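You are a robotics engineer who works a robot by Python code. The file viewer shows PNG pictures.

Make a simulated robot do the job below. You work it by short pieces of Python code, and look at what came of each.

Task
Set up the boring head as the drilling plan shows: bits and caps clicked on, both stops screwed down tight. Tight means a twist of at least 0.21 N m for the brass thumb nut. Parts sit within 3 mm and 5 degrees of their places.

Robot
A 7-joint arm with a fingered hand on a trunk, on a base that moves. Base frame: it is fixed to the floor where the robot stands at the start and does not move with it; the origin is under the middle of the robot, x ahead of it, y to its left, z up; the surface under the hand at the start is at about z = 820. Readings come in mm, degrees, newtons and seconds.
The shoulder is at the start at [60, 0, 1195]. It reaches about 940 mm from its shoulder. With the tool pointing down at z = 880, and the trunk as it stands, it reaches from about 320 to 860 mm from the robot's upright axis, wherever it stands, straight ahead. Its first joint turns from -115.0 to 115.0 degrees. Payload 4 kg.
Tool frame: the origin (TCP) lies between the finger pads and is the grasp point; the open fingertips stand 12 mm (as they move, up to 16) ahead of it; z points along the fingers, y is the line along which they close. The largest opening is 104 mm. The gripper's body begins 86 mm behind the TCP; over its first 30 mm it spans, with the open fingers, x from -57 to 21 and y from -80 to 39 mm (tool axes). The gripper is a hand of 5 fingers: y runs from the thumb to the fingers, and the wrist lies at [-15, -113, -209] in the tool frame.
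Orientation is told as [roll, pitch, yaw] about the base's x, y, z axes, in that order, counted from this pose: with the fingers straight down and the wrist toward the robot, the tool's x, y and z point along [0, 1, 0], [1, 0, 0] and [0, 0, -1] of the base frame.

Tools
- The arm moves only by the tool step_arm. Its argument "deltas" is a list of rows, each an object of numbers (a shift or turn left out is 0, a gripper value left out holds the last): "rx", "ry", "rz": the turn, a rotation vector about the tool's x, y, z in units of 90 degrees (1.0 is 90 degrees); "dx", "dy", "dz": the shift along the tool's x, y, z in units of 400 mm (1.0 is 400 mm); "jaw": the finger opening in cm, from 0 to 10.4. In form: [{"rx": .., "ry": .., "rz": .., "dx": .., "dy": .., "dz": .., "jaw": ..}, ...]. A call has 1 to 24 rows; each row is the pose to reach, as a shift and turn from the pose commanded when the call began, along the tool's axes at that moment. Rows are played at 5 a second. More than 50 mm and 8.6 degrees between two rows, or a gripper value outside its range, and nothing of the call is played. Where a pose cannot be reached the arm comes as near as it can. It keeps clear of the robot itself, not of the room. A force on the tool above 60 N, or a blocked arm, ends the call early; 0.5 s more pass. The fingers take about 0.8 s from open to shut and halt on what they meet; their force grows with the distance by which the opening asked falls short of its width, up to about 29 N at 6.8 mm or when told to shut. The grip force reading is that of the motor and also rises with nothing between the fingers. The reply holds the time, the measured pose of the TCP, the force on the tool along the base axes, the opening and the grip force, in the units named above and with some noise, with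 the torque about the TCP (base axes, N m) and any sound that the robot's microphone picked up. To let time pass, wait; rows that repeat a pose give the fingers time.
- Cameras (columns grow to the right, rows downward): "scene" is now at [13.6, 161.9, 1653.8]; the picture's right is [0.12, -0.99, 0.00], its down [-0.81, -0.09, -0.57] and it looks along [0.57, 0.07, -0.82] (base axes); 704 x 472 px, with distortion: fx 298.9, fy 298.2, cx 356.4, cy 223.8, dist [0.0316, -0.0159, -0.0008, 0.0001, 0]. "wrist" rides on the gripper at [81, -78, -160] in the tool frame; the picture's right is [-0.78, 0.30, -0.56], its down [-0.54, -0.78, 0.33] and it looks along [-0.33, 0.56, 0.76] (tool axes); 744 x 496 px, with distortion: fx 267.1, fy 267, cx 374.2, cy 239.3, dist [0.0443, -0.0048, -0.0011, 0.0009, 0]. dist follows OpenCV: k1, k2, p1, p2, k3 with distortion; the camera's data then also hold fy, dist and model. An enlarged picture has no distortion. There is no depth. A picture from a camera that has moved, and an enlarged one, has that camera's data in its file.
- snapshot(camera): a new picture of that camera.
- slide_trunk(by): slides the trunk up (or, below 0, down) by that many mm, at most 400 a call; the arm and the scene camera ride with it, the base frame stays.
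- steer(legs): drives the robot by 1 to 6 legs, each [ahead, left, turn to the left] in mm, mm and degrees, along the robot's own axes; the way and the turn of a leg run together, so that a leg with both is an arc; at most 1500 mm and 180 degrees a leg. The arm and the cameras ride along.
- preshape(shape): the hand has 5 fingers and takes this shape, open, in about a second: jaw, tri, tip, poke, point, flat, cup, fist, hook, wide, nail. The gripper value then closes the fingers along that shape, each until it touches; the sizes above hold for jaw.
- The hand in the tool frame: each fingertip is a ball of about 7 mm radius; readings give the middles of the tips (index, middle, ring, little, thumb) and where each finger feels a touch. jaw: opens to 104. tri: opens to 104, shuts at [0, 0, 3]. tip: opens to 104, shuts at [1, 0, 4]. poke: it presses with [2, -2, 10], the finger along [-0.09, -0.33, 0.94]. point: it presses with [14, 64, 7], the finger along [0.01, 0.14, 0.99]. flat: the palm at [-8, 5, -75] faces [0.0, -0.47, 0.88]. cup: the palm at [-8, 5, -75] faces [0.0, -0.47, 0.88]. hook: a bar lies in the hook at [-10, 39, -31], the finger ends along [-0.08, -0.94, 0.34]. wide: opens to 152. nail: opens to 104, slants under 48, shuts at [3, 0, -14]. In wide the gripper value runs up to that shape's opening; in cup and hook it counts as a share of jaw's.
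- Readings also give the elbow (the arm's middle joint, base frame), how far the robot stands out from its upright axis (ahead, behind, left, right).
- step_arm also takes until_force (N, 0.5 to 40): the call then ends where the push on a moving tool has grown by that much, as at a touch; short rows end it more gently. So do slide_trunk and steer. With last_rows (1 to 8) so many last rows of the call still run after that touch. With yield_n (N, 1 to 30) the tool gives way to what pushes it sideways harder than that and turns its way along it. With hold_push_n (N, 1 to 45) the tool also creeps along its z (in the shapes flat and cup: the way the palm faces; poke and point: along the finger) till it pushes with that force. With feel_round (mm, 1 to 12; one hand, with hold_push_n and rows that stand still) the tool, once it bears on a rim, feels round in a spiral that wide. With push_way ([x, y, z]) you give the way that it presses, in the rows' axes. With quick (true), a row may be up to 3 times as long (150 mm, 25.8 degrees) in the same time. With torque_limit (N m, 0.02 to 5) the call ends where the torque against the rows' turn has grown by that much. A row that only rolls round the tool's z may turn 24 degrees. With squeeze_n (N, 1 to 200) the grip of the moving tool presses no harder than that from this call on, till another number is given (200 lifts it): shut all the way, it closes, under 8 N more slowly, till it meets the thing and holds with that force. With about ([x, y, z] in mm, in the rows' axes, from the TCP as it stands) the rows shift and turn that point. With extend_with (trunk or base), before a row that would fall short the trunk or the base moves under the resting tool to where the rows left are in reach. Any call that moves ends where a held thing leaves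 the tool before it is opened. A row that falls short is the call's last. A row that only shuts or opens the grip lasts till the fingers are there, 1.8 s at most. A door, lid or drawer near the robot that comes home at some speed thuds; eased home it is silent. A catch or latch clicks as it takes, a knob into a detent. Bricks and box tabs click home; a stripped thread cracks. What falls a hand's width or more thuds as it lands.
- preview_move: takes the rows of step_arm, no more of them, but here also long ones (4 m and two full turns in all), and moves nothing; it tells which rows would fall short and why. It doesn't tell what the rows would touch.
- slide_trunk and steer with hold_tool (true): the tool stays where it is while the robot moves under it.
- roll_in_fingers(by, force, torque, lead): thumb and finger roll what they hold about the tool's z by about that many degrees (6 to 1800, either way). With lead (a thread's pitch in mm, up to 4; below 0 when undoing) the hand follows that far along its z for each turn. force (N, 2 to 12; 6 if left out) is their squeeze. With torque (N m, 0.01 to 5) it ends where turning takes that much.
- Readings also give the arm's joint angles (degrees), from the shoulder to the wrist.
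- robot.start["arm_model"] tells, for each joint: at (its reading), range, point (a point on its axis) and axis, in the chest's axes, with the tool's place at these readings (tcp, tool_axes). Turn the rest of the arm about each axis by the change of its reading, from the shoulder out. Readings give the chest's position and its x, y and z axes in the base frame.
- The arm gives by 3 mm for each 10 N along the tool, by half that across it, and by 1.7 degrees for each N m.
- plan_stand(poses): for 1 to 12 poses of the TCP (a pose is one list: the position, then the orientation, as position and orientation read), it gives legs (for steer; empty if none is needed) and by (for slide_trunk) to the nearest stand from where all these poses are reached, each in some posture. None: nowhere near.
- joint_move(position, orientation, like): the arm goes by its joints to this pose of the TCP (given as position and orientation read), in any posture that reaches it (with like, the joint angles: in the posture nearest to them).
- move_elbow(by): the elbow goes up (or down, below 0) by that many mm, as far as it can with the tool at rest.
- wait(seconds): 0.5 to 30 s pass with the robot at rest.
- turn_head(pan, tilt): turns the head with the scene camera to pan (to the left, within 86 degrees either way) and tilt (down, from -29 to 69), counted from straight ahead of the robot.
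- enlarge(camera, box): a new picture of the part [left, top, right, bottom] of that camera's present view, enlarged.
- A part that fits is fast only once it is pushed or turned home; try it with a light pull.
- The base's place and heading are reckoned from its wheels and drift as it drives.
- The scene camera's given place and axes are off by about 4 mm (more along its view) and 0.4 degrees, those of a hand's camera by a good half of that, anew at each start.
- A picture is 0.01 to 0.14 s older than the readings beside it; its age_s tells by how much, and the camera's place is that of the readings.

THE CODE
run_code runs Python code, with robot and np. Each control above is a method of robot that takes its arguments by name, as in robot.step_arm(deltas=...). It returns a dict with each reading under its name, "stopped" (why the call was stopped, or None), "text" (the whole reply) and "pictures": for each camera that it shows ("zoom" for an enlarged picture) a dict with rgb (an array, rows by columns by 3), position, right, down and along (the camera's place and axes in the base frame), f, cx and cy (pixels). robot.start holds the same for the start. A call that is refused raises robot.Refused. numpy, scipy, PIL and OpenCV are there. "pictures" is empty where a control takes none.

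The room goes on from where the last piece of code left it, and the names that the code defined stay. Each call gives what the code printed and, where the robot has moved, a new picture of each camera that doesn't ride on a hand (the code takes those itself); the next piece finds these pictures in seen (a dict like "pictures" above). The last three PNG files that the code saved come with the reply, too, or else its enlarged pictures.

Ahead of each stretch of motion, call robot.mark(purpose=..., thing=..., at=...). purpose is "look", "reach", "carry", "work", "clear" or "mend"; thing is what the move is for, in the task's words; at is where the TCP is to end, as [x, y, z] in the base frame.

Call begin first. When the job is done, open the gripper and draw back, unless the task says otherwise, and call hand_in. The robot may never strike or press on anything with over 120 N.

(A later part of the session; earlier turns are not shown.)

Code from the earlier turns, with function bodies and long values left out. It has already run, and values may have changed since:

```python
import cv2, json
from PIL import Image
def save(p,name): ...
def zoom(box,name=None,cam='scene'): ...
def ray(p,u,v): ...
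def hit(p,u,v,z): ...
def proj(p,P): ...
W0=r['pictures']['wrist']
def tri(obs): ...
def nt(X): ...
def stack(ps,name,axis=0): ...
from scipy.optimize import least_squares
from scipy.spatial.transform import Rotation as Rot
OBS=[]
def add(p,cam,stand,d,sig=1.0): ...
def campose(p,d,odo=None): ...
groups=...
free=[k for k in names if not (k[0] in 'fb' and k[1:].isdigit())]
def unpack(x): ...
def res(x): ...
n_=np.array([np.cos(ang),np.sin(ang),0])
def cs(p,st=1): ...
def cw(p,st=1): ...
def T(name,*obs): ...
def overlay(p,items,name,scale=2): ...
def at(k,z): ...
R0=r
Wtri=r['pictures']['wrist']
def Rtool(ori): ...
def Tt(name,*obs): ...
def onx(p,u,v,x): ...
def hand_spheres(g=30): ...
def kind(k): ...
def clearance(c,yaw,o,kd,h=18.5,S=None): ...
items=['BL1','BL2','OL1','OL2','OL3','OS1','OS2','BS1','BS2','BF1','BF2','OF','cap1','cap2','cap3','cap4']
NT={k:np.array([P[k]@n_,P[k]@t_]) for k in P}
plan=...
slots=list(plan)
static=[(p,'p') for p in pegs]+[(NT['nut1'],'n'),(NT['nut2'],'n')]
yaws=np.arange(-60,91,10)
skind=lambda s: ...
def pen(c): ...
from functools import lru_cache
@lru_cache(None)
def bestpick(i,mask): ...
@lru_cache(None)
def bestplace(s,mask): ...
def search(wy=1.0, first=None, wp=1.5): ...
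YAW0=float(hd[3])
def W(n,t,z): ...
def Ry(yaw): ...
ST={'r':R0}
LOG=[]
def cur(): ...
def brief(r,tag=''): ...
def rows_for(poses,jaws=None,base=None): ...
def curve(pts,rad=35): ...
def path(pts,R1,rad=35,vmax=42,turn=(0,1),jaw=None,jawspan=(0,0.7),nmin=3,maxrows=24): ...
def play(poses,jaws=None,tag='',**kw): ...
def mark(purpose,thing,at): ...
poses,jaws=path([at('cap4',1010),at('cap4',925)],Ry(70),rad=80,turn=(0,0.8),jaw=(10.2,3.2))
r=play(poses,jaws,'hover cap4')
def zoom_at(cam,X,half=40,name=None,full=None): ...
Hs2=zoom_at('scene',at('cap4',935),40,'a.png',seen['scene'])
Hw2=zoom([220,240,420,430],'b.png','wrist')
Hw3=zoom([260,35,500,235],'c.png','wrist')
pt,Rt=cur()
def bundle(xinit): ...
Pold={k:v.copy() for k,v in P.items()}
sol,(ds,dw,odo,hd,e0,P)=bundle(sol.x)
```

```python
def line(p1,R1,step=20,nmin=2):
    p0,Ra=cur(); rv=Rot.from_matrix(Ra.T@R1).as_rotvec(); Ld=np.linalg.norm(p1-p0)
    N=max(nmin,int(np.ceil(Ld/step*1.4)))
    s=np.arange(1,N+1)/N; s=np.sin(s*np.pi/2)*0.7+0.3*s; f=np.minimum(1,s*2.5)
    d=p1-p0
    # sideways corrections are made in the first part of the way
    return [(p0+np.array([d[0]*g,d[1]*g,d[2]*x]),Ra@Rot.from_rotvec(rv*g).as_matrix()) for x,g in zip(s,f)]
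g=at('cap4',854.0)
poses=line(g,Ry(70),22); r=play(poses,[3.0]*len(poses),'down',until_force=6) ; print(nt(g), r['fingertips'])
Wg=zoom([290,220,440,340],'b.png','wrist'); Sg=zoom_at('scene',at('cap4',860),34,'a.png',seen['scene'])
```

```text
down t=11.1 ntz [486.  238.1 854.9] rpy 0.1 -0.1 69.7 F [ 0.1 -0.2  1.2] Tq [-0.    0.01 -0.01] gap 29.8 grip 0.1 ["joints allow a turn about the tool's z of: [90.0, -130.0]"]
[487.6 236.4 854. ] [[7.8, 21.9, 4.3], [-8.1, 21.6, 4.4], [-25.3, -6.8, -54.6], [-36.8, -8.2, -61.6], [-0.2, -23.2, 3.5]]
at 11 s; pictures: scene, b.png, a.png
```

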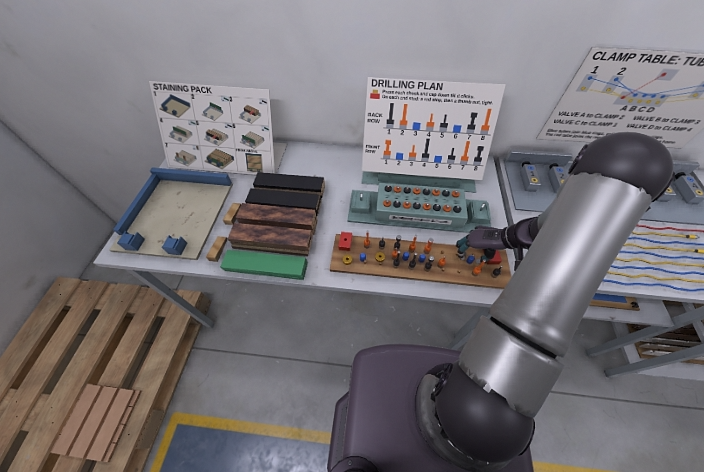

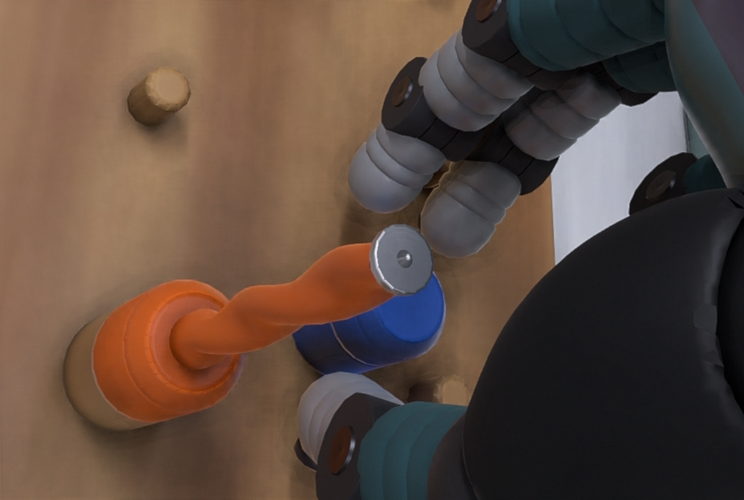

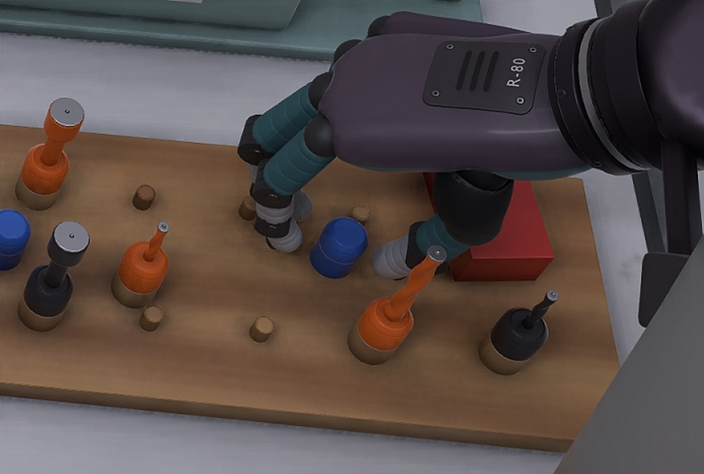

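```python
r=play([(g,Ry(70))]*4,[2.6,2.0,1.2,1.2],'grip'); print(r['fingertips']); print(r['text'])
Wg=zoom([290,220,440,340],'b.png','wrist'); Sg=zoom_at('scene',at('cap4',860),34,'a.png',seen['scene'])
```

```text
grip t=13.6 ntz [491.  235.  853.6] rpy 0.1 -0.1 69.7 F [0.9 0.5 1.1] Tq [0.04 0.02 0.  ] gap 15.0 grip 13.6 ['mean force: [0.0, -0.01, 0.32]', 'touch: [[7.3, 9.7, 4.6], [-4.8, 9.5, 3.1], -, -, [0.9, -6.9, 1.8]]', "joints allow a turn about the tool's z of: [90.0, -130.0]"]
[[9.1, 13.6, 4.3], [-8.2, 13.6, 3.3], [-25.8, -3.7, -66.5], [-36.6, -4.7, -71.1], [0.8, -12.5, 2.2]]
time: 13.6
position: [544.2, 13.6, 853.6]
orientation: [0.1, -0.1, 45.6]
force: [1.0, 0.1, 1.1]
mean force: [0.0, -0.01, 0.32]
torque: [0.04, 0.0, 0.0]
finger_gap: 15.0
grip_force: 13.6
shape: tri
fingertips: [[9.1, 13.6, 4.3], [-8.2, 13.6, 3.3], [-25.8, -3.7, -66.5], [-36.6, -4.7, -71.1], [0.8, -12.5, 2.2]]
touch: [[7.3, 9.7, 4.6], [-4.8, 9.5, 3.1], -, -, [0.9, -6.9, 1.8]]
joint angles: [28.3, 59.8, -4.7, 92.0, 55.1, 52.5, -145.1]
elbow: [392.2, 73.7, 1370.5]
joints allow a turn about the tool's z of: [90.0, -130.0]
trunk travel left (down, up): [-775.0, 215.0]
robot x, y, heading: [156.9, 336.6, -24.5]
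stands out: [551.0, 276.0, 276.0, 306.0]
chest position: [158.7, 336.7, 1194.5]
chest axes: [[0.9108, -0.4129, -0.0016], [0.4129, 0.9108, 0.0002], [0.0014, -0.0008, 1.0]]
head pan, tilt: [6.6, 55.0]
at 14 s; pictures: scene, b.png, a.png
```

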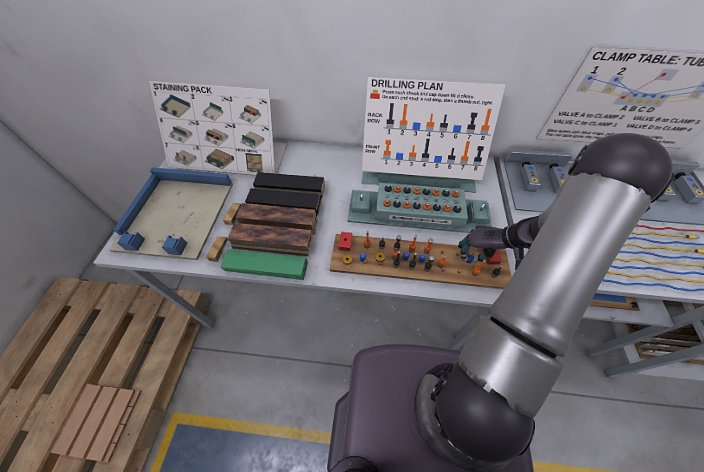

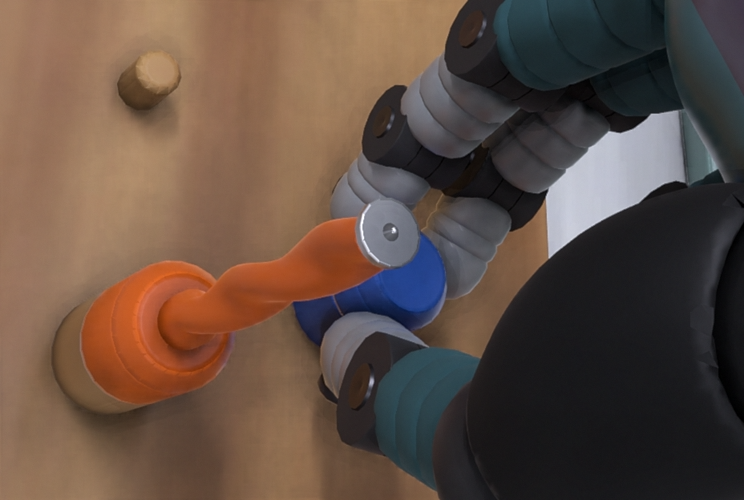

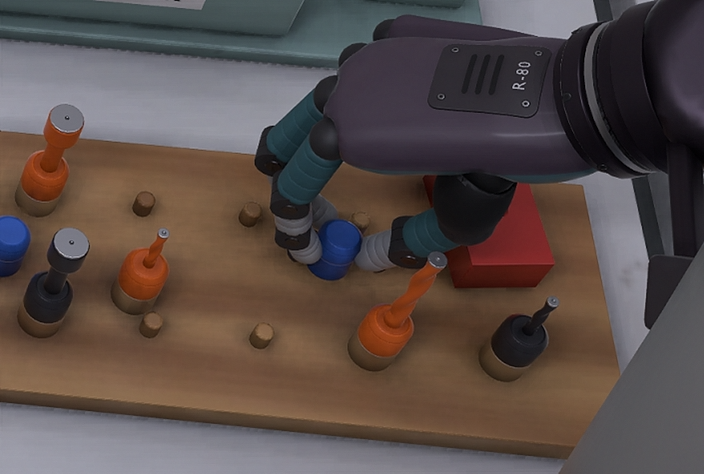

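```python
L=[]
for i in range(8):
    p=robot.snapshot(camera='wrist')['pictures']['wrist']; L.append(np.concatenate([p['position'],p['along']*100,p['right']*100]))
print(np.array(L)); pt,Rt=cur(); print(Rt.T@(np.mean(L,0)[:3]-pt))
print(Wg['position'], Wg['f'], proj(cw(Wg),P['OL3']), proj(cs(Sg),P['OL3']),proj(cs(Sg),P['BS2']),proj(cs(Sg),P['OF']), proj(cs(Sg),P['cap4']))
for tag,r in LOG: print(tag,r['position'],r['joint angles'],r['chest position'],r['chest axes'][2],r['robot x, y, heading'])
```

```text
[[ 430.6    14.6  1013.6    63.02   16.57  -75.86   75.96  -33.37   55.82]
 [ 430.6    14.6  1013.6    63.02   16.57  -75.86   75.96  -33.37   55.82]
 [ 430.6    14.6  1013.6    63.02   16.57  -75.86   75.96  -33.37   55.82]
 [ 430.6    14.6  1013.6    63.02   16.57  -75.86   75.96  -33.37   55.82]
 [ 430.6    14.6  1013.6    63.02   16.57  -75.86   75.96  -33.37   55.82]
 [ 430.6    14.6  1013.6    63.02   16.57  -75.86   75.96  -33.37   55.82]
 [ 430.6    14.6  1013.6    63.02   16.57  -75.86   75.96  -33.37   55.82]
 [ 430.6    14.6  1013.6    63.02   16.57  -75.86   75.96  -33.37   55.82]]
[  82.14  -78.49 -159.99]
[ 430.6   14.6 1013.6] 1118.2 [[388.82 232.23]] [[437.17 259.01]] [[551.98 301.4 ]] [[ 66.54 117.59]] [[346.46 239.2 ]]
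hover cap4 [539.9, 16.1, 925.2] [26.7, 49.7, -6.8, 95.6, 51.4, 57.4, -139.4] [158.0, 336.4, 1195.7] [0.0013, -0.0008, 1.0] [156.9, 336.6, -24.5]
down [540.9, 18.5, 854.9] [28.2, 59.4, -4.7, 92.7, 55.3, 52.1, -145.4] [158.8, 336.5, 1194.4] [0.0015, -0.001, 1.0] [156.9, 336.6, -24.5]
grip [544.2, 13.6, 853.6] [28.3, 59.8, -4.7, 92.0, 55.1, 52.5, -145.1] [158.7, 336.7, 1194.5] [0.0014, -0.0008, 1.0] [156.9, 336.6, -24.5]
at 14 s; pictures: none, as the robot has not moved
```

```python
def camR(p):
    R=np.stack([p['right'],p['down'],p['along']],1); U,_,Vt=np.linalg.svd(R); return U@Vt
PAIRS=[]
def addpair(r,p):
    Rt=Rtool(r['orientation']); PAIRS.append((np.array(r['position']),Rt,np.array(p['position']),camR(p)))
addpair(robot.start,W0); addpair(R0,Wtri); addpair(LOG[0][1],Wc); addpair(LOG[2][1],Wg)
def mount():
    Rct=Rot.from_matrix([Rt.T@Rc for _,Rt,_,Rc in PAIRS]).mean().as_matrix()
    offs=np.array([(Rc@Rct.T).T@(c-p) for p,_,c,Rc in PAIRS]); k=len(offs)
    off=(offs.sum(0)+6*np.array([81,-78,-160.]))/(k+6)
    return Rct,off,offs
RCT,OFF,offs=mount(); print(OFF,offs)
def toolpose(p):
    R=camR(p)@RCT.T; return np.array(p['position'])-R@OFF,R
def look():
    p=robot.snapshot(camera='wrist')['pictures']['wrist']; ST['w']=p; ST['pose']=toolpose(p); return p
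def cur(): return ST['pose']
def ypr(R):
    B=np.array([[0,1,0],[1,0,0],[0,0,-1.]]).T
    return Rot.from_matrix(Rot.from_euler('z',-YAW0,degrees=True).as_matrix()@R@B.T).as_euler('xyz',degrees=True)
def play(poses,jaws=None,tag='',**kw):
    before=cur(); rows=rows_for(poses,jaws); r=robot.step_arm(deltas=rows,**kw); ST['r']=r
    p=look(); addpair(r,p); LOG.append((tag,{k:v for k,v in r.items() if k!='pictures'},before,poses[-1],cur())); brief(r,tag)
    print('   cam-pose',nt(cur()[0]),ypr(cur()[1]),'err',nt(cur()[0]-poses[-1][0])); return r
look(); print(nt(cur()[0]),ypr(cur()[1]), nt(toolpose(Wc)[0]),ypr(toolpose(Wc)[1]))
hold=np.array([0.6,2.2,0])
def over(k,z,R,h): 
    d=R@h; return at(k,z)-np.array([d[0],d[1],0])
mark('carry','blue cap to front spindle 5',over('f5',913.5,Ry(0),hold))
p0=cur()[0]; e=over('f5',932,Ry(0),hold)
poses,_=path([np.array([p0[0],p0[1],975]),np.array([e[0],e[1],968]),e],Ry(0),rad=[40,30],turn=(0.26,0.9),vmax=36)
print(len(poses)); r=play(poses,[0.7]*len(poses),'carry'); print(r['fingertips'],nt(e))
Wg=zoom([300,230,435,340],'b.png','wrist'); Sg=zoom_at('scene',at('f5',915),30,'a.png',seen['scene'])
```

```text
[  80.92  -78.12 -160.2 ] [[  80.25  -78.83 -160.86]
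 [  80.    -79.27 -159.92]
 [  81.03  -77.08 -160.82]
 [  81.91  -78.01 -160.35]]
[490.2 235.4 853.8] [ 0.03 -0.28 69.72] [486.3 236.5 925.8] [ 0.26  0.01 70.33]
18
carry t=18.5 ntz [637.7 371.9 930.5] rpy -0.6 0.0 0.0 F [-0.6 -0.8  0.4] Tq [0.01 0.01 0.01] gap 14.5 grip 20.4 ['touch: [[5.9, 9.9, 1.8], [-6.5, 9.2, 2.9], -, -, [-0.1, -7.0, 2.1]]', "joints allow a turn about the tool's z of: [340.0, -170.0]"]
   cam-pose [637.7 372.6 929.7] [-0.49 -0.04  0.11] err [-1.5  1.5 -2.3]
[[9.7, 13.9, 2.9], [-9.4, 12.3, 3.1], [-25.8, -3.7, -66.5], [-36.6, -4.7, -71.1], [0.1, -10.7, 2.3]] [639.2 371.1 932. ]
at 18 s; pictures: scene, b.png, a.png
```

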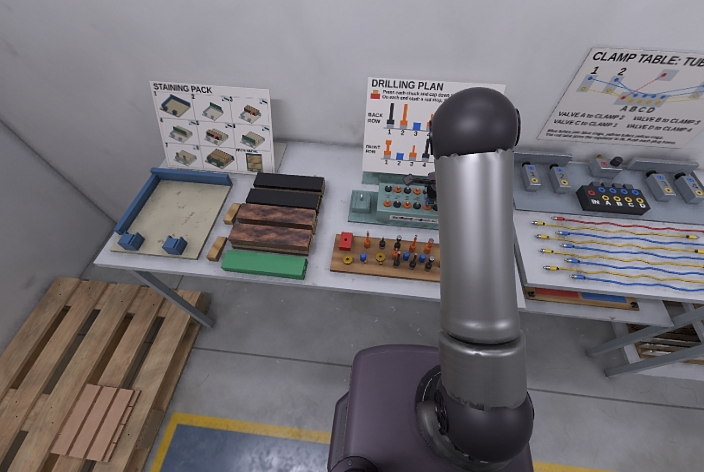

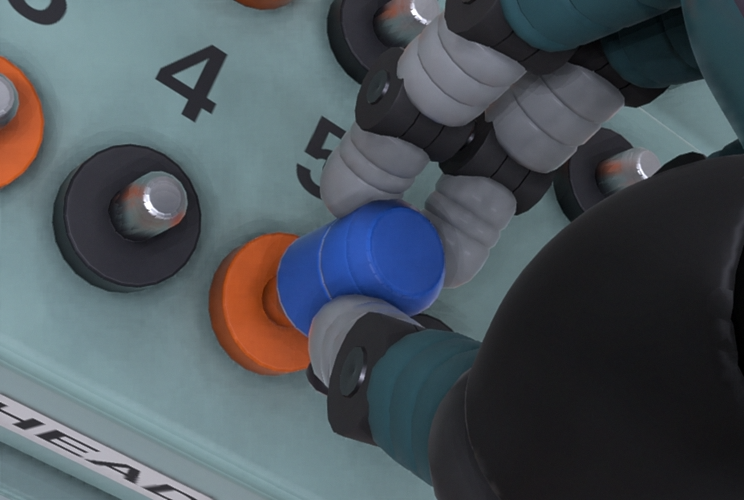

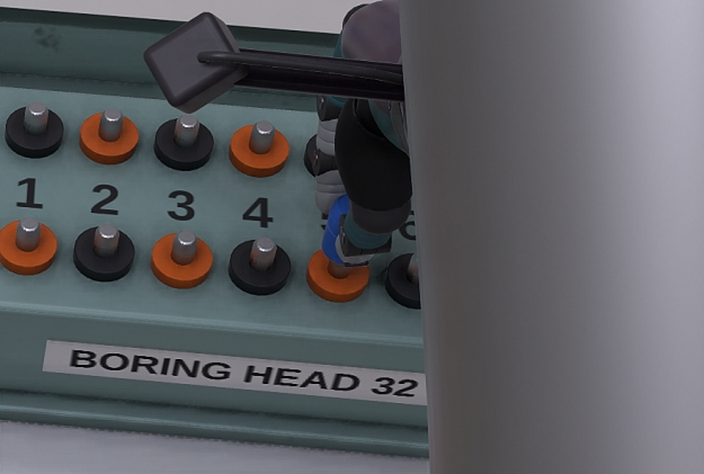

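```python
def ring(C,rad,R=np.eye(3)):
    a=np.linspace(0,2*np.pi,48); return np.array(C)+rad*(np.outer(np.cos(a),R[:,0])+np.outer(np.sin(a),R[:,1]))
def draw(p,curves,name,scale=2,crop=None):
    im=cv2.resize(p['rgb'],None,fx=scale,fy=scale,interpolation=cv2.INTER_CUBIC)
    for pts,col in curves:
        uv=(proj(p,pts)+0.5)*scale-0.5
        cv2.polylines(im,[np.int32(np.round(uv*16))],False,col,1,cv2.LINE_AA,4)
    if crop: im=im[crop[1]*scale:crop[3]*scale,crop[0]*scale:crop[2]*scale]
    if name: Image.fromarray(im).save(name)
    return im
pt,Rt=cur(); cv=[]
for k in ['f3','f4','f5','f6','b5','b6']: cv+=[(ring(at(k,896),12),(0,255,0)),(ring(at(k,907.9),3.3),(0,255,255)),(ring(at(k,896),4.5),(0,255,255))]
for z,rr in [(17.6,9.5),(7,9.5),(-6.2,7)]: cv.append((ring(pt+Rt@np.array([0.3,2.5,z]),rr,Rt),(255,255,0)))
draw(cw(Wg),cv,'a.png'); draw(cs(Sg),cv,'b.png',3,(200,120,460,330))
```

```text
at 18 s; pictures: a.png, b.png
```

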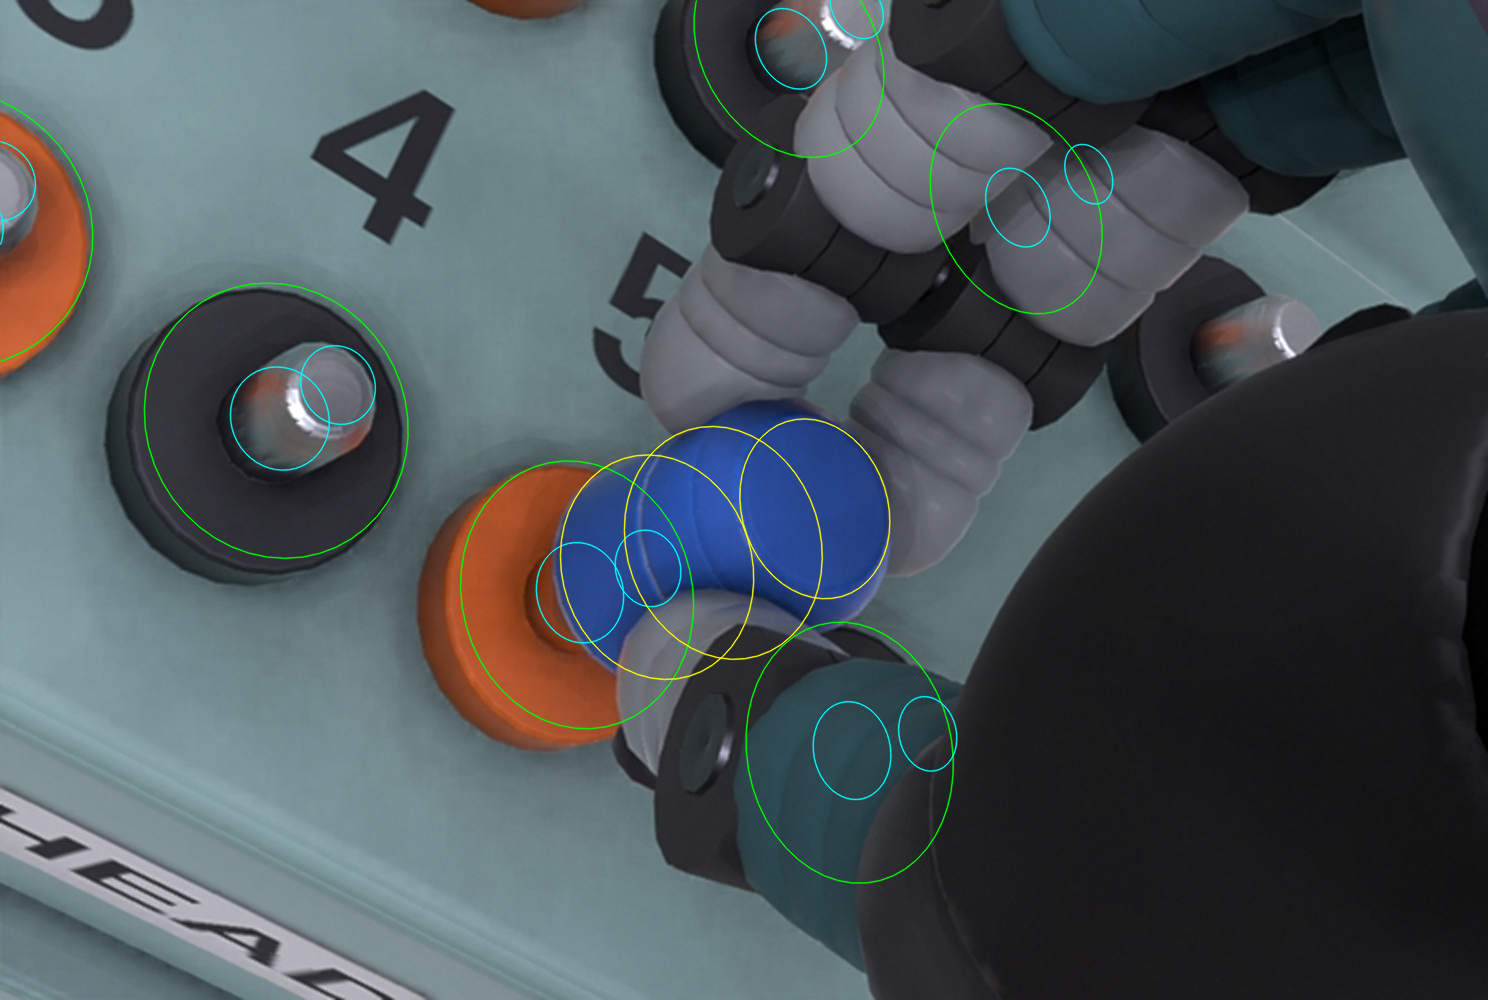

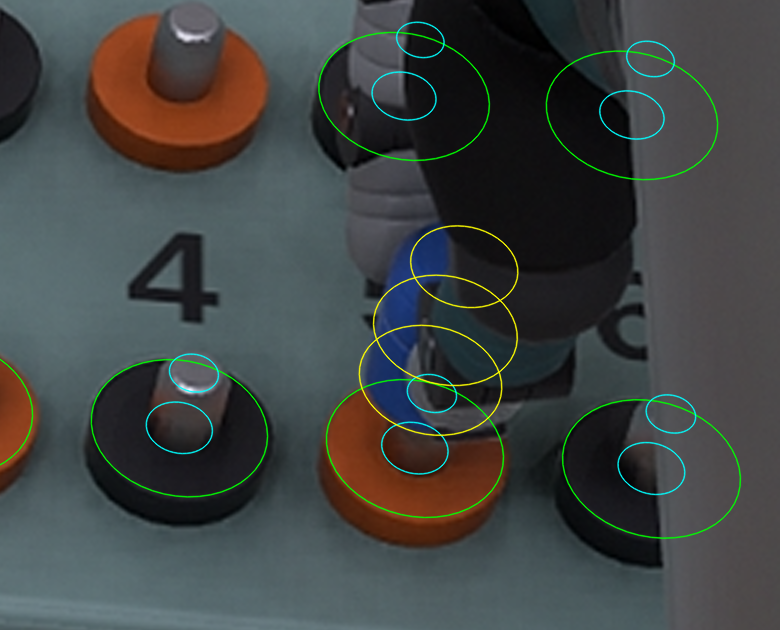

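```python
hold=np.array([0.5,2.4,0]); R=Ry(0)
tg=lambda z: over('f5',z,R,hold)-0.3*n_
mark('carry','blue cap onto front spindle 5',tg(913))
poses=[(tg(z),R) for z in (929,927.5,925.5,923,920,917,914,911)]
r=play(poses,None,'lower',until_force=5); print(r['fingertips'])
Wg=zoom([300,230,435,340],'b.png','wrist')
```

```text
lower t=20.8 ntz [638.3 369.7 917.1] rpy 0.0 0.0 0.0 F [ 0.2 -1.4  1.7] Tq [-0.02  0.04  0.02] gap 11.9 grip 28.3 ['touch: [[9.8, 8.9, 3.2], [-5.3, 8.7, 5.0], -, -, [0.8, -6.8, 2.0]]', "joints allow a turn about the tool's z of: [340.0, -170.0]", "stopped in row 8: the force on the tool changed by as much as was asked; the commanded pose now lies on the row's line, as far along as the tool got"]
   cam-pose [637.8 369.7 917.2] [ 0.03  0.01 -0.07] err [-0.8 -1.5  6.2]
[[12.6, 11.7, 3.3], [-6.7, 11.8, 3.6], [-25.8, -3.7, -66.5], [-36.6, -4.7, -71.1], [1.3, -12.1, 2.3]]
at 21 s; pictures: scene, b.png
```

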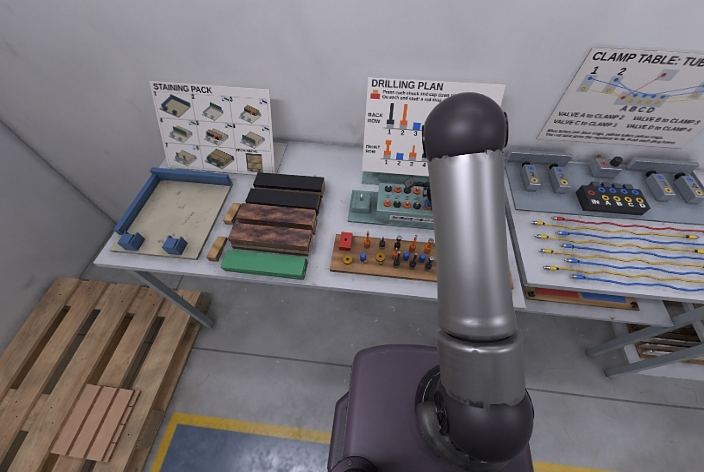

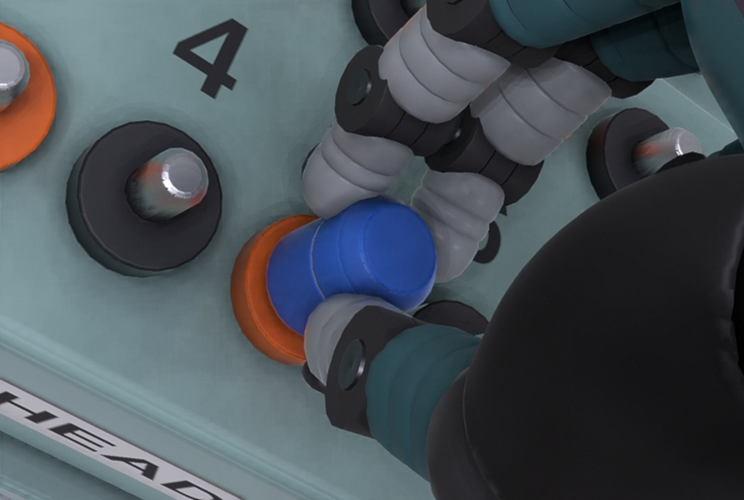

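```python
mark('work','press the blue cap till it clicks',tg(913))
r=play([cur()]*6,None,'press',hold_push_n=20); print(r['text'])
Wg=zoom([300,230,435,340],'b.png','wrist')
```

```text
press t=22.3 ntz [638.5 370.5 914.3] rpy 0.2 -0.6 0.0 F [-5.4  0.4 18.4] Tq [ 0.01  0.01 -0.01] gap 13.8 grip 29.0 ['mean force: [-3.36, 1.92, 14.35]', 'touch: [[6.0, 10.3, 3.3], [-7.2, 6.9, 4.0], -, -, [1.2, -6.6, 1.4]]', "joints allow a turn about the tool's z of: [340.0, -170.0]", 'heard: snap']
   cam-pose [638.1 371.1 913.2] [ 0.12 -0.59  0.01] err [ 0.3  1.3 -4. ]
time: 22.3
position: [734.2, 77.0, 914.3]
orientation: [0.2, -0.6, -24.1]
force: [-4.8, 2.6, 18.4]
mean force: [-3.36, 1.92, 14.35]
torque: [0.01, 0.01, -0.01]
finger_gap: 13.8
grip_force: 29.0
shape: tri
fingertips: [[8.7, 13.0, 2.6], [-11.3, 10.2, 1.6], [-25.8, -3.7, -66.5], [-36.6, -4.7, -71.1], [1.5, -11.3, 0.7]]
touch: [[6.0, 10.3, 3.3], [-7.2, 6.9, 4.0], -, -, [1.2, -6.6, 1.4]]
joint angles: [-14.8, 53.2, -22.3, 97.1, 116.6, 15.3, -105.7]
elbow: [486.4, 265.2, 1406.2]
joints allow a turn about the tool's z of: [340.0, -170.0]
trunk travel left (down, up): [-775.0, 215.0]
robot x, y, heading: [156.8, 336.7, -24.5]
stands out: [684.0, 276.0, 276.0, 276.0]
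chest position: [157.5, 339.0, 1195.4]
chest axes: [[0.9108, -0.4129, 0.0003], [0.4129, 0.9108, -0.0009], [0.0001, 0.0009, 1.0]]
head pan, tilt: [6.6, 55.0]
heard: snap
at 22 s; pictures: scene, b.png
```

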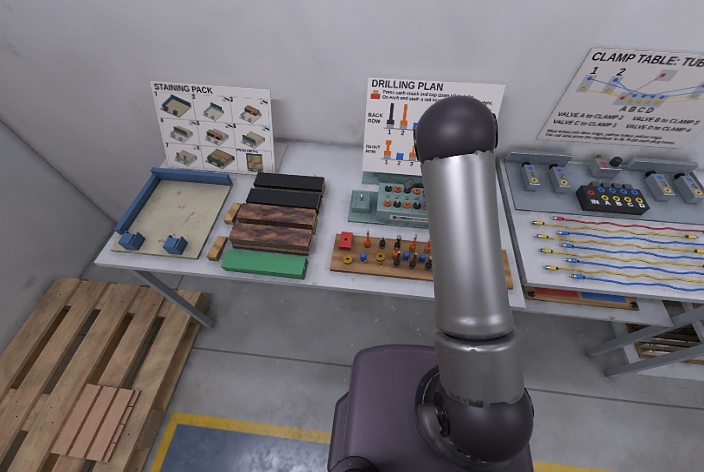

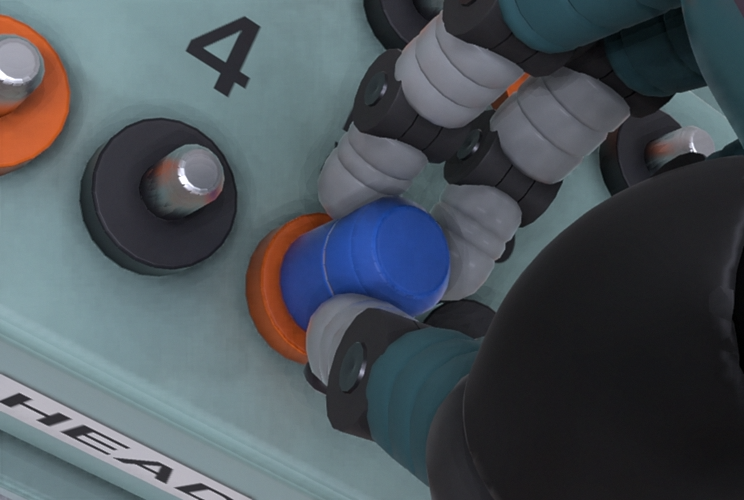

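```python
mark('work','check the blue cap with a light pull',tg(915))
p0,Ra=cur(); up=np.array([0,0,1.])
r=play([(p0+up*z,Ra) for z in (4,7,8.3,8.3,8.3)],None,'pull'); print(r['fingertips'])
Wg=zoom([300,230,435,340],'b.png','wrist')
pt,Rt=cur(); cv=[]
for k in ['f3','f4','f5','f6','b5','b6']: cv+=[(ring(at(k,895),12),(0,255,0)),(ring(at(k,907),3.3),(0,255,255))]
for z,rr in [(895,9.5),(905.5,9.5),(919,7)]: cv.append((ring(at('f5',z),rr),(255,255,0)))
draw(cw(Wg),cv,'b.png');
```

```text
pull t=23.4 ntz [637.7 369.4 914.7] rpy 0.1 -0.2 0.0 F [-4.5  1.6  5. ] Tq [ 0.02  0.02 -0.01] gap 12.9 grip 28.1 ['mean force: [-4.42, 3.83, 5.44]', 'touch: [[6.4, 9.8, 3.0], [-7.6, 7.2, 3.6], -, -, [0.3, -7.2, 1.9]]', "joints allow a turn about the tool's z of: [340.0, -170.0]"]
   cam-pose [638.5 370.2 912.9] [ 0.29 -0.15  0.15] err [ 0.4 -0.9 -8.6]
[[8.7, 13.0, 2.6], [-11.3, 10.2, 1.6], [-25.8, -3.7, -66.5], [-36.6, -4.7, -71.1], [1.5, -11.3, 0.7]]
at 23 s; pictures: scene, b.png
```

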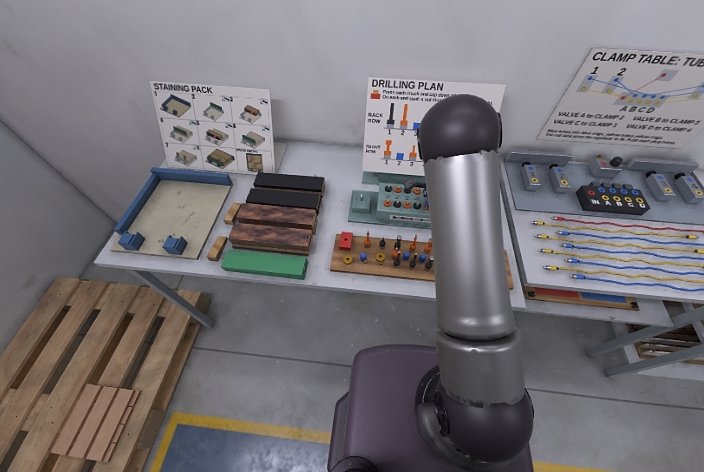

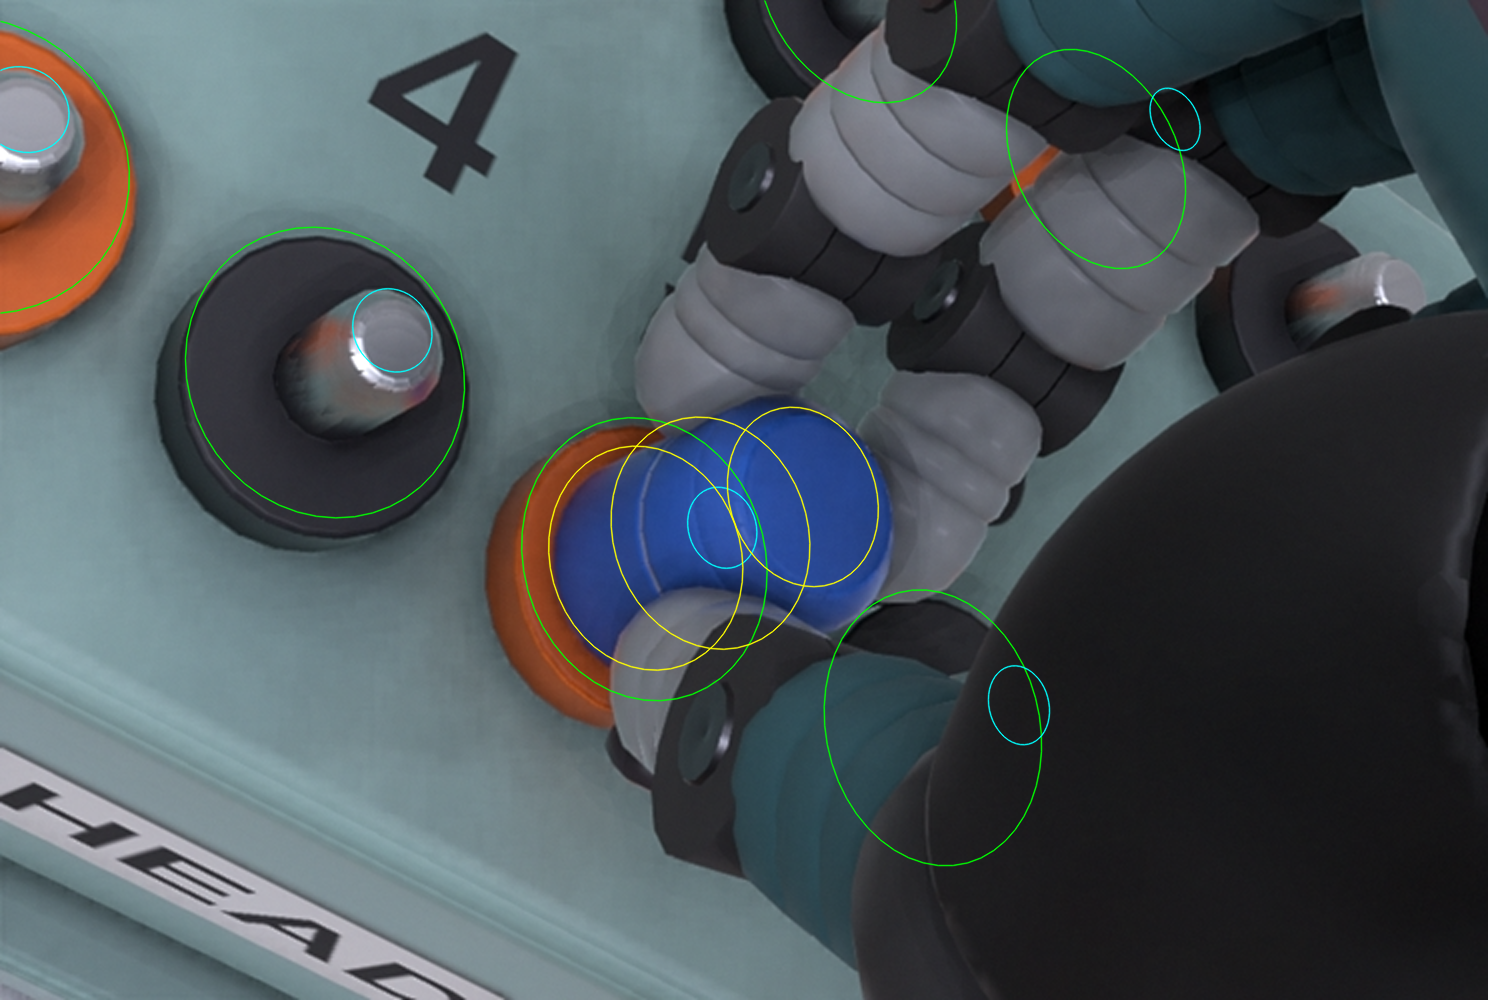

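```python
p0,Ra=cur()
r=play([(p0+up*z,Ra) for z in (4,5.5,5.5,5.5)],None,'pull'); print(r['fingertips'])
Wg=zoom([300,230,435,340],'b.png','wrist')
```

```text
pull t=24.6 ntz [638.2 369.8 915.8] rpy 0.0 0.0 -0.1 F [-1.7  1.6 -8.3] Tq [ 0.01 -0.03  0.01] gap 12.4 grip 22.4 ['mean force: [-1.67, 1.49, -6.78]', 'touch: [[6.1, 10.5, 3.2], [-5.9, 8.2, 3.7], -, -, [0.0, -7.2, 2.1]]', "joints allow a turn about the tool's z of: [340.0, -170.0]"]
   cam-pose [635.7 370.  916.2] [0.14 0.06 0.07] err [-2.8 -0.2 -2.2]
[[8.5, 13.5, 3.7], [-10.0, 10.4, 3.6], [-25.8, -3.7, -66.5], [-36.6, -4.7, -71.1], [1.4, -12.8, 2.0]]
at 25 s; pictures: scene, b.png
```

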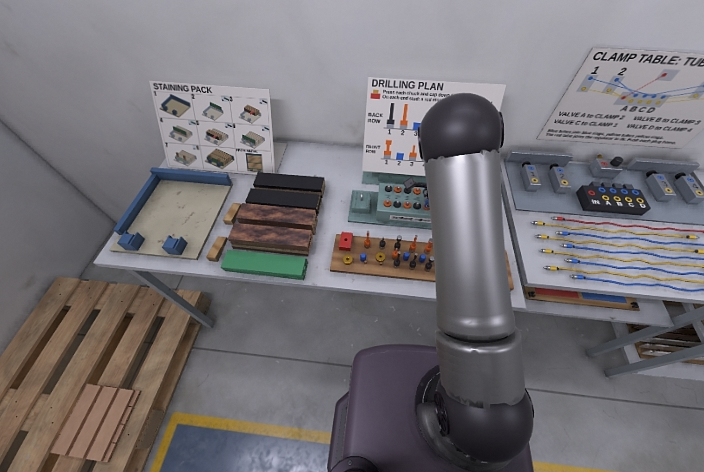

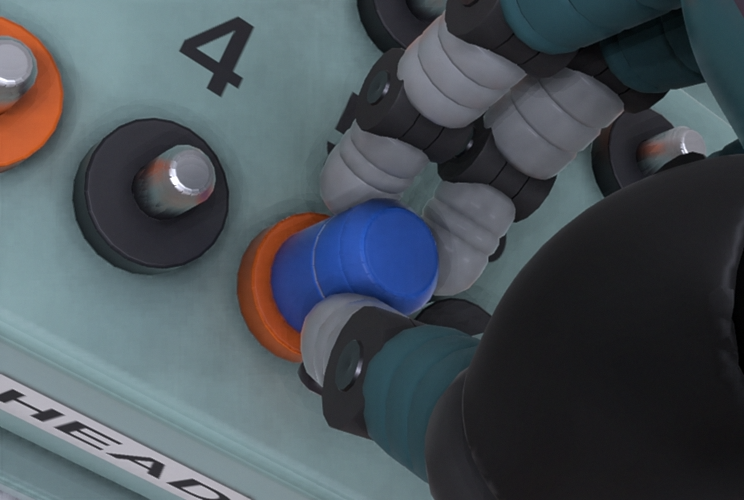

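```python
import time, ast
t0=time.time(); r=robot.preview_move(deltas=[dict(dx=0.0)]); print(r, time.time()-t0)
r=robot.preview_move(deltas=[dict(dz=-0.5)]); print(r['text'])
r=robot.preview_move(deltas=[dict(dx=2.0)]); print(r['text'])
print(ST['r']['position'],ST['r']['fingertips'])
```

```text
{'stopped': None, 'text': 'every row is in reach\nfingertips at the last pose, as now bent (base frame): [[751.0, 79.0, 915.0], [740.0, 64.0, 916.0], [721.0, 56.0, 985.0], [715.0, 45.0, 990.0], [724.0, 83.0, 917.0]]', 'every row is in reach': '', 'fingertips at the last pose, as now bent (base frame)': [[751.0, 79.0, 915.0], [740.0, 64.0, 916.0], [721.0, 56.0, 985.0], [715.0, 45.0, 990.0], [724.0, 83.0, 917.0]], 'pictures': {}} 0.11220383644104004
every row is in reach
fingertips at the last pose, as now bent (base frame): [[750.0, 78.0, 1115.0], [739.0, 63.0, 1116.0], [720.0, 55.0, 1185.0], [714.0, 45.0, 1190.0], [723.0, 82.0, 1117.0]]
would fall short: row 1 (row 1: joint 4 at its end (1 is at the shoulder); short by 254.0 mm and 0.0 degrees; no clear posture reaches the last pose from here; it does with the base 212.0 mm ahead and 212.0 to the left; with extend_with the robot looks for a place from which the rows are in reach)
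fingertips at the last pose, as now bent (base frame): [[1076.0, 809.0, 917.0], [1065.0, 794.0, 918.0], [1046.0, 786.0, 987.0], [1040.0, 776.0, 992.0], [1050.0, 813.0, 919.0]]
[733.6, 76.5, 915.8] [[8.5, 13.5, 3.7], [-10.0, 10.4, 3.6], [-25.8, -3.7, -66.5], [-36.6, -4.7, -71.1], [1.4, -12.8, 2.0]]
at 25 s; pictures: scene
```

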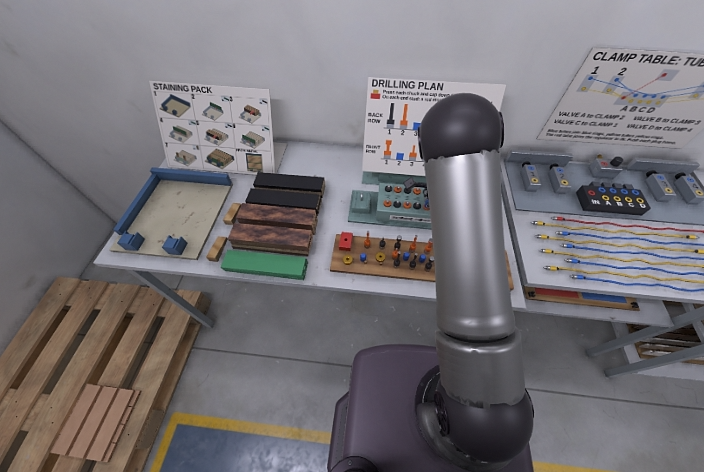

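```python
rng=np.random.default_rng(0)
KEY='fingertips at the last pose, as now bent (base frame)'
def cmdpose(n=8):
    tips=np.array(ST['r']['fingertips'],float); A=[];B=[]
    for i in range(n):
        d=np.array([[150,0,-50],[-150,0,-50],[0,90,-50],[0,-90,-50],[0,0,-250],[0,0,100],[100,0,-200],[-100,0,100]][i%8])+rng.uniform(-1,1,3)
        r=robot.preview_move(deltas=[dict(dx=d[0]/400,dy=d[1]/400,dz=d[2]/400)])
        A.append(tips+d); B.append(np.array(r[KEY]))
    A=np.concatenate(A); B=np.concatenate(B); a,b=A.mean(0),B.mean(0)
    U,_,Vt=np.linalg.svd((B-b).T@(A-a)); R=U@Vt; p=b-R@a
    return p,R,np.std(B-(A@R.T+p))
t0=time.time(); pc,Rc_,e=cmdpose(); print(nt(pc),ypr(Rc_),e,time.time()-t0)
pc,Rc_,e=cmdpose(); print(nt(pc),ypr(Rc_),e)
for l in LOG[3:]: print(l[0],nt(l[3][0]-l[2][0]))
```

```text
[639.  370.5 918.6] [ 0.21 -0.2   0.09] 0.5585812170073041 1.1370086669921875
[639.1 370.5 918.7] [ 0.14 -0.15  0.06] 0.5034910297989587
carry [149.  135.7  78.2]
lower [  1.   -1.4 -18.7]
press [0. 0. 0.]
pull [0.  0.  8.3]
pull [0.  0.  5.5]
at 25 s; pictures: scene
```

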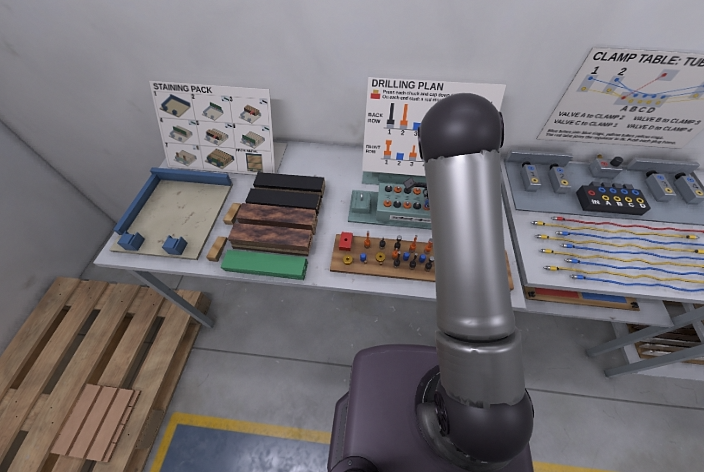

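```python
pt,Rt=toolpose(Wc); b=cs(Hs2)
print('ix MCP',onx(b,330,147,13),'PIP',onx(b,283,206,11),'DIP',onx(b,283,236,9),'tip',onx(b,291,243,7.6))
print('mid MCP',onx(b,331,108,-8),'PIP',onx(b,266,158,-8))
print('th MCP',onx(b,468,222,5),'IP',onx(b,428,260,2),'tip',onx(b,395,267,0))
pt,Rt=cur(); b=cw(Wg)
print('closed ix DIP',onx(b,379,88,17),'PIP',onx(b,470,0,19),'th IP',onx(b,349,365,12))
S=hand_spheres(32); pt,Rt=toolpose(Wc); b=cs(Hs2); im=cv2.resize(Hs2['rgb'],None,fx=2,fy=2)
for s in S[::2]:
    X=pt+Rt@s[:3]; uv=proj(b,X)[0]*2; rr=s[3]*b['f']/((X-b['position'])@b['along'])*2
    cv2.circle(im,(int(uv[0]),int(uv[1])),int(rr),(255,255,0),1)
Image.fromarray(im[100:750,400:1200]).save('a.png')
```

```text
ix MCP [ 13.   30.7 -81.8] PIP [ 11.   35.2 -27.1] DIP [ 9.  28.  -2.3] tip [ 7.6 23.   2.6]
mid MCP [ -8.   35.2 -82.1] PIP [ -8.   49.6 -32.4]
th MCP [  5.  -37.3 -55.9] IP [  2.  -34.  -15.5] tip [  0.  -24.4   1.3]
closed ix DIP [ 17.   21.7 -11.5] PIP [ 19.   26.8 -35.5] th IP [ 12.  -24.3 -22.8]
at 25 s; pictures: a.png
```

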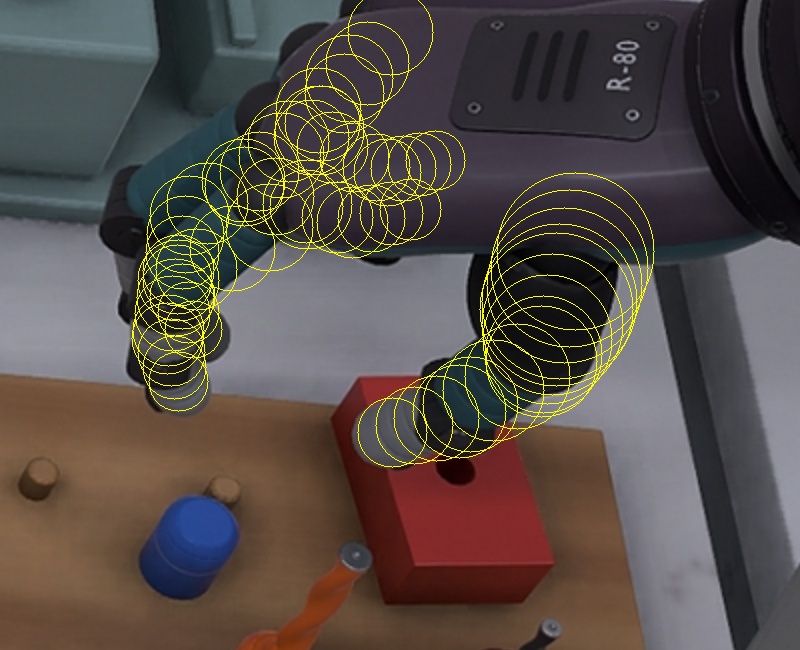

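```python
pt,Rt=cur(); b=cw(Wg)
print('closed ix DIP',onx(b,408,108,9.5),'PIP',onx(b,500,28,11),'mid DIP',onx(b,505,172,-9.5),'PIP',onx(b,612,72,-9))
def hand_spheres(g=30):
    y=g/2+7; k=(y-22)
    ch=[[(13,25,-84,10),(11,37+.3*k,-36,9.5),(9,31+.6*k,-12,8.5),(7.6,y,4,6.5)],
        [(-8,28,-86,10),(-8,46+.3*k,-37,9.5),(-8.5,35+.6*k,-11,8.5),(-8.6,y,4,6.5)],
        [(-27,24,-84,10),(-26,28,-36,9.5),(-26,3,-38,8.5),(-25.7,-6.8,-54,7)],
        [(-46,16,-82,10),(-41,18,-44,9),(-38,0,-46,8),(-36.8,-8.5,-60,7)],
        [(10,-31,-96,17),(7,-35,-72,17),(6,-38-.2*k,-54,12.5),(2,-33-.6*k,-17,11),(0,-y-1,3,8)]]
    S=[]
    for c in ch:
        c=np.array(c,float)
        for i in range(len(c)-1):
            for s in np.linspace(0,1,8): S.append(c[i]*(1-s)+c[i+1]*s)
    S=np.array(S); S[:,1]-=1.0   # the part sits 1 mm to the finger side of the TCP
    return S
HS=hand_spheres(29)
CP=np.array([[[clearance(NT[i],y,NT[j],kind(j)) if i!=j else 99 for j in items] for y in yaws] for i in items])
CS=np.array([[min(clearance(NT[i],y,o,kd)+(2.5 if kd=='p' else 1 if kd=='st' else 0) for o,kd in static) for y in yaws] for i in items])
CQ=np.array([[[clearance(NT[i],y,NT[j],skind(j)) if i!=j else 99 for j in slots] for y in yaws] for i in slots])
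CQe=np.array([[[clearance(NT[i],y,NT[j],'pin') if i!=j else 99 for j in slots] for y in yaws] for i in slots])
DONE=[('cap4','f5')]
def search(wy=1.0,wp=1.5,width=120000):
    @lru_cache(None)
    def bestpick(i,mask):
        m=[j for j in range(16) if not mask>>j&1]
        c=np.minimum(CP[i][:,m].min(1),CS[i]); cost=pen(c)*2+np.abs(yaws)*wy+yaws**2*0.01; k=cost.argmin(); return cost[k],yaws[k],c[k]
    @lru_cache(None)
    def bestplace(s,mask):
        f=np.array([mask>>j&1 for j in range(16)],bool)
        c=np.where(f,CQ[s],CQe[s]).min(1); cost=pen(c-2)*2+np.abs(yaws)*wp; k=cost.argmin(); return cost[k],yaws[k],c[k]
    beam={(sum(1<<items.index(a) for a,b in DONE),sum(1<<slots.index(b) for a,b in DONE)):(0,[])}
    for step in range(16-len(DONE)):
        nb={}
        for (mi,ms),(c0,seq) in beam.items():
            for i,it in enumerate(items):
                if mi>>i&1: continue
                a=bestpick(i,mi)
                if a[0]>700: continue
                for s,sl in enumerate(slots):
                    if ms>>s&1 or plan[sl]!=it[:2]: continue
                    b=bestplace(s,ms); c=c0+a[0]+b[0]+0.03*abs(NT[it][1]-NT[sl][1]); key=(mi|1<<i,ms|1<<s)
                    if key not in nb or nb[key][0]>c: nb[key]=(c,seq+[(it,int(a[1]),round(float(a[2]),1),sl,int(b[1]),round(float(b[2]),1))])
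        beam=dict(sorted(nb.items(),key=lambda kv:kv[1][0])[:width])
    return list(beam.values())[0]
c,seq=search(); print(c)
for s in seq: print(s)
```

```text
closed ix DIP [ 9.5 23.9 -8. ] PIP [ 11.   28.8 -31.8] mid DIP [ -9.5  21.9 -10.9] PIP [ -9.   33.1 -33.7]
1106.0045872945263
('BS2', 60, 7.6, 'f6', 0, 15.4)
('OL1', 30, 11.1, 'f7', 0, 15.4)
('cap1', 0, 7.8, 'f2', 0, 20.2)
('OS2', -20, 8.7, 'f3', 0, 15.4)
('BF2', -40, 8.9, 'f8', 0, 15.4)
('OF', 30, 11.2, 'f1', 0, 14.6)
('cap3', 0, 3.7, 'b6', 0, 11.4)
('BL2', -30, 7.0, 'b1', -10, 9.5)
('OL2', 20, 8.4, 'b2', 0, 12.3)
('BF1', -60, 5.1, 'b7', -10, 12.1)
('cap2', 10, 8.5, 'b3', 0, 11.4)
('BL1', -60, 5.7, 'f4', 0, 14.6)
('OS1', 0, 14.7, 'b4', -10, 12.1)
('OL3', 0, 22.6, 'b8', -10, 9.5)
('BS1', -50, 8.3, 'b5', 0, 9.2)
at 25 s; pictures: none, as the robot has not moved
```

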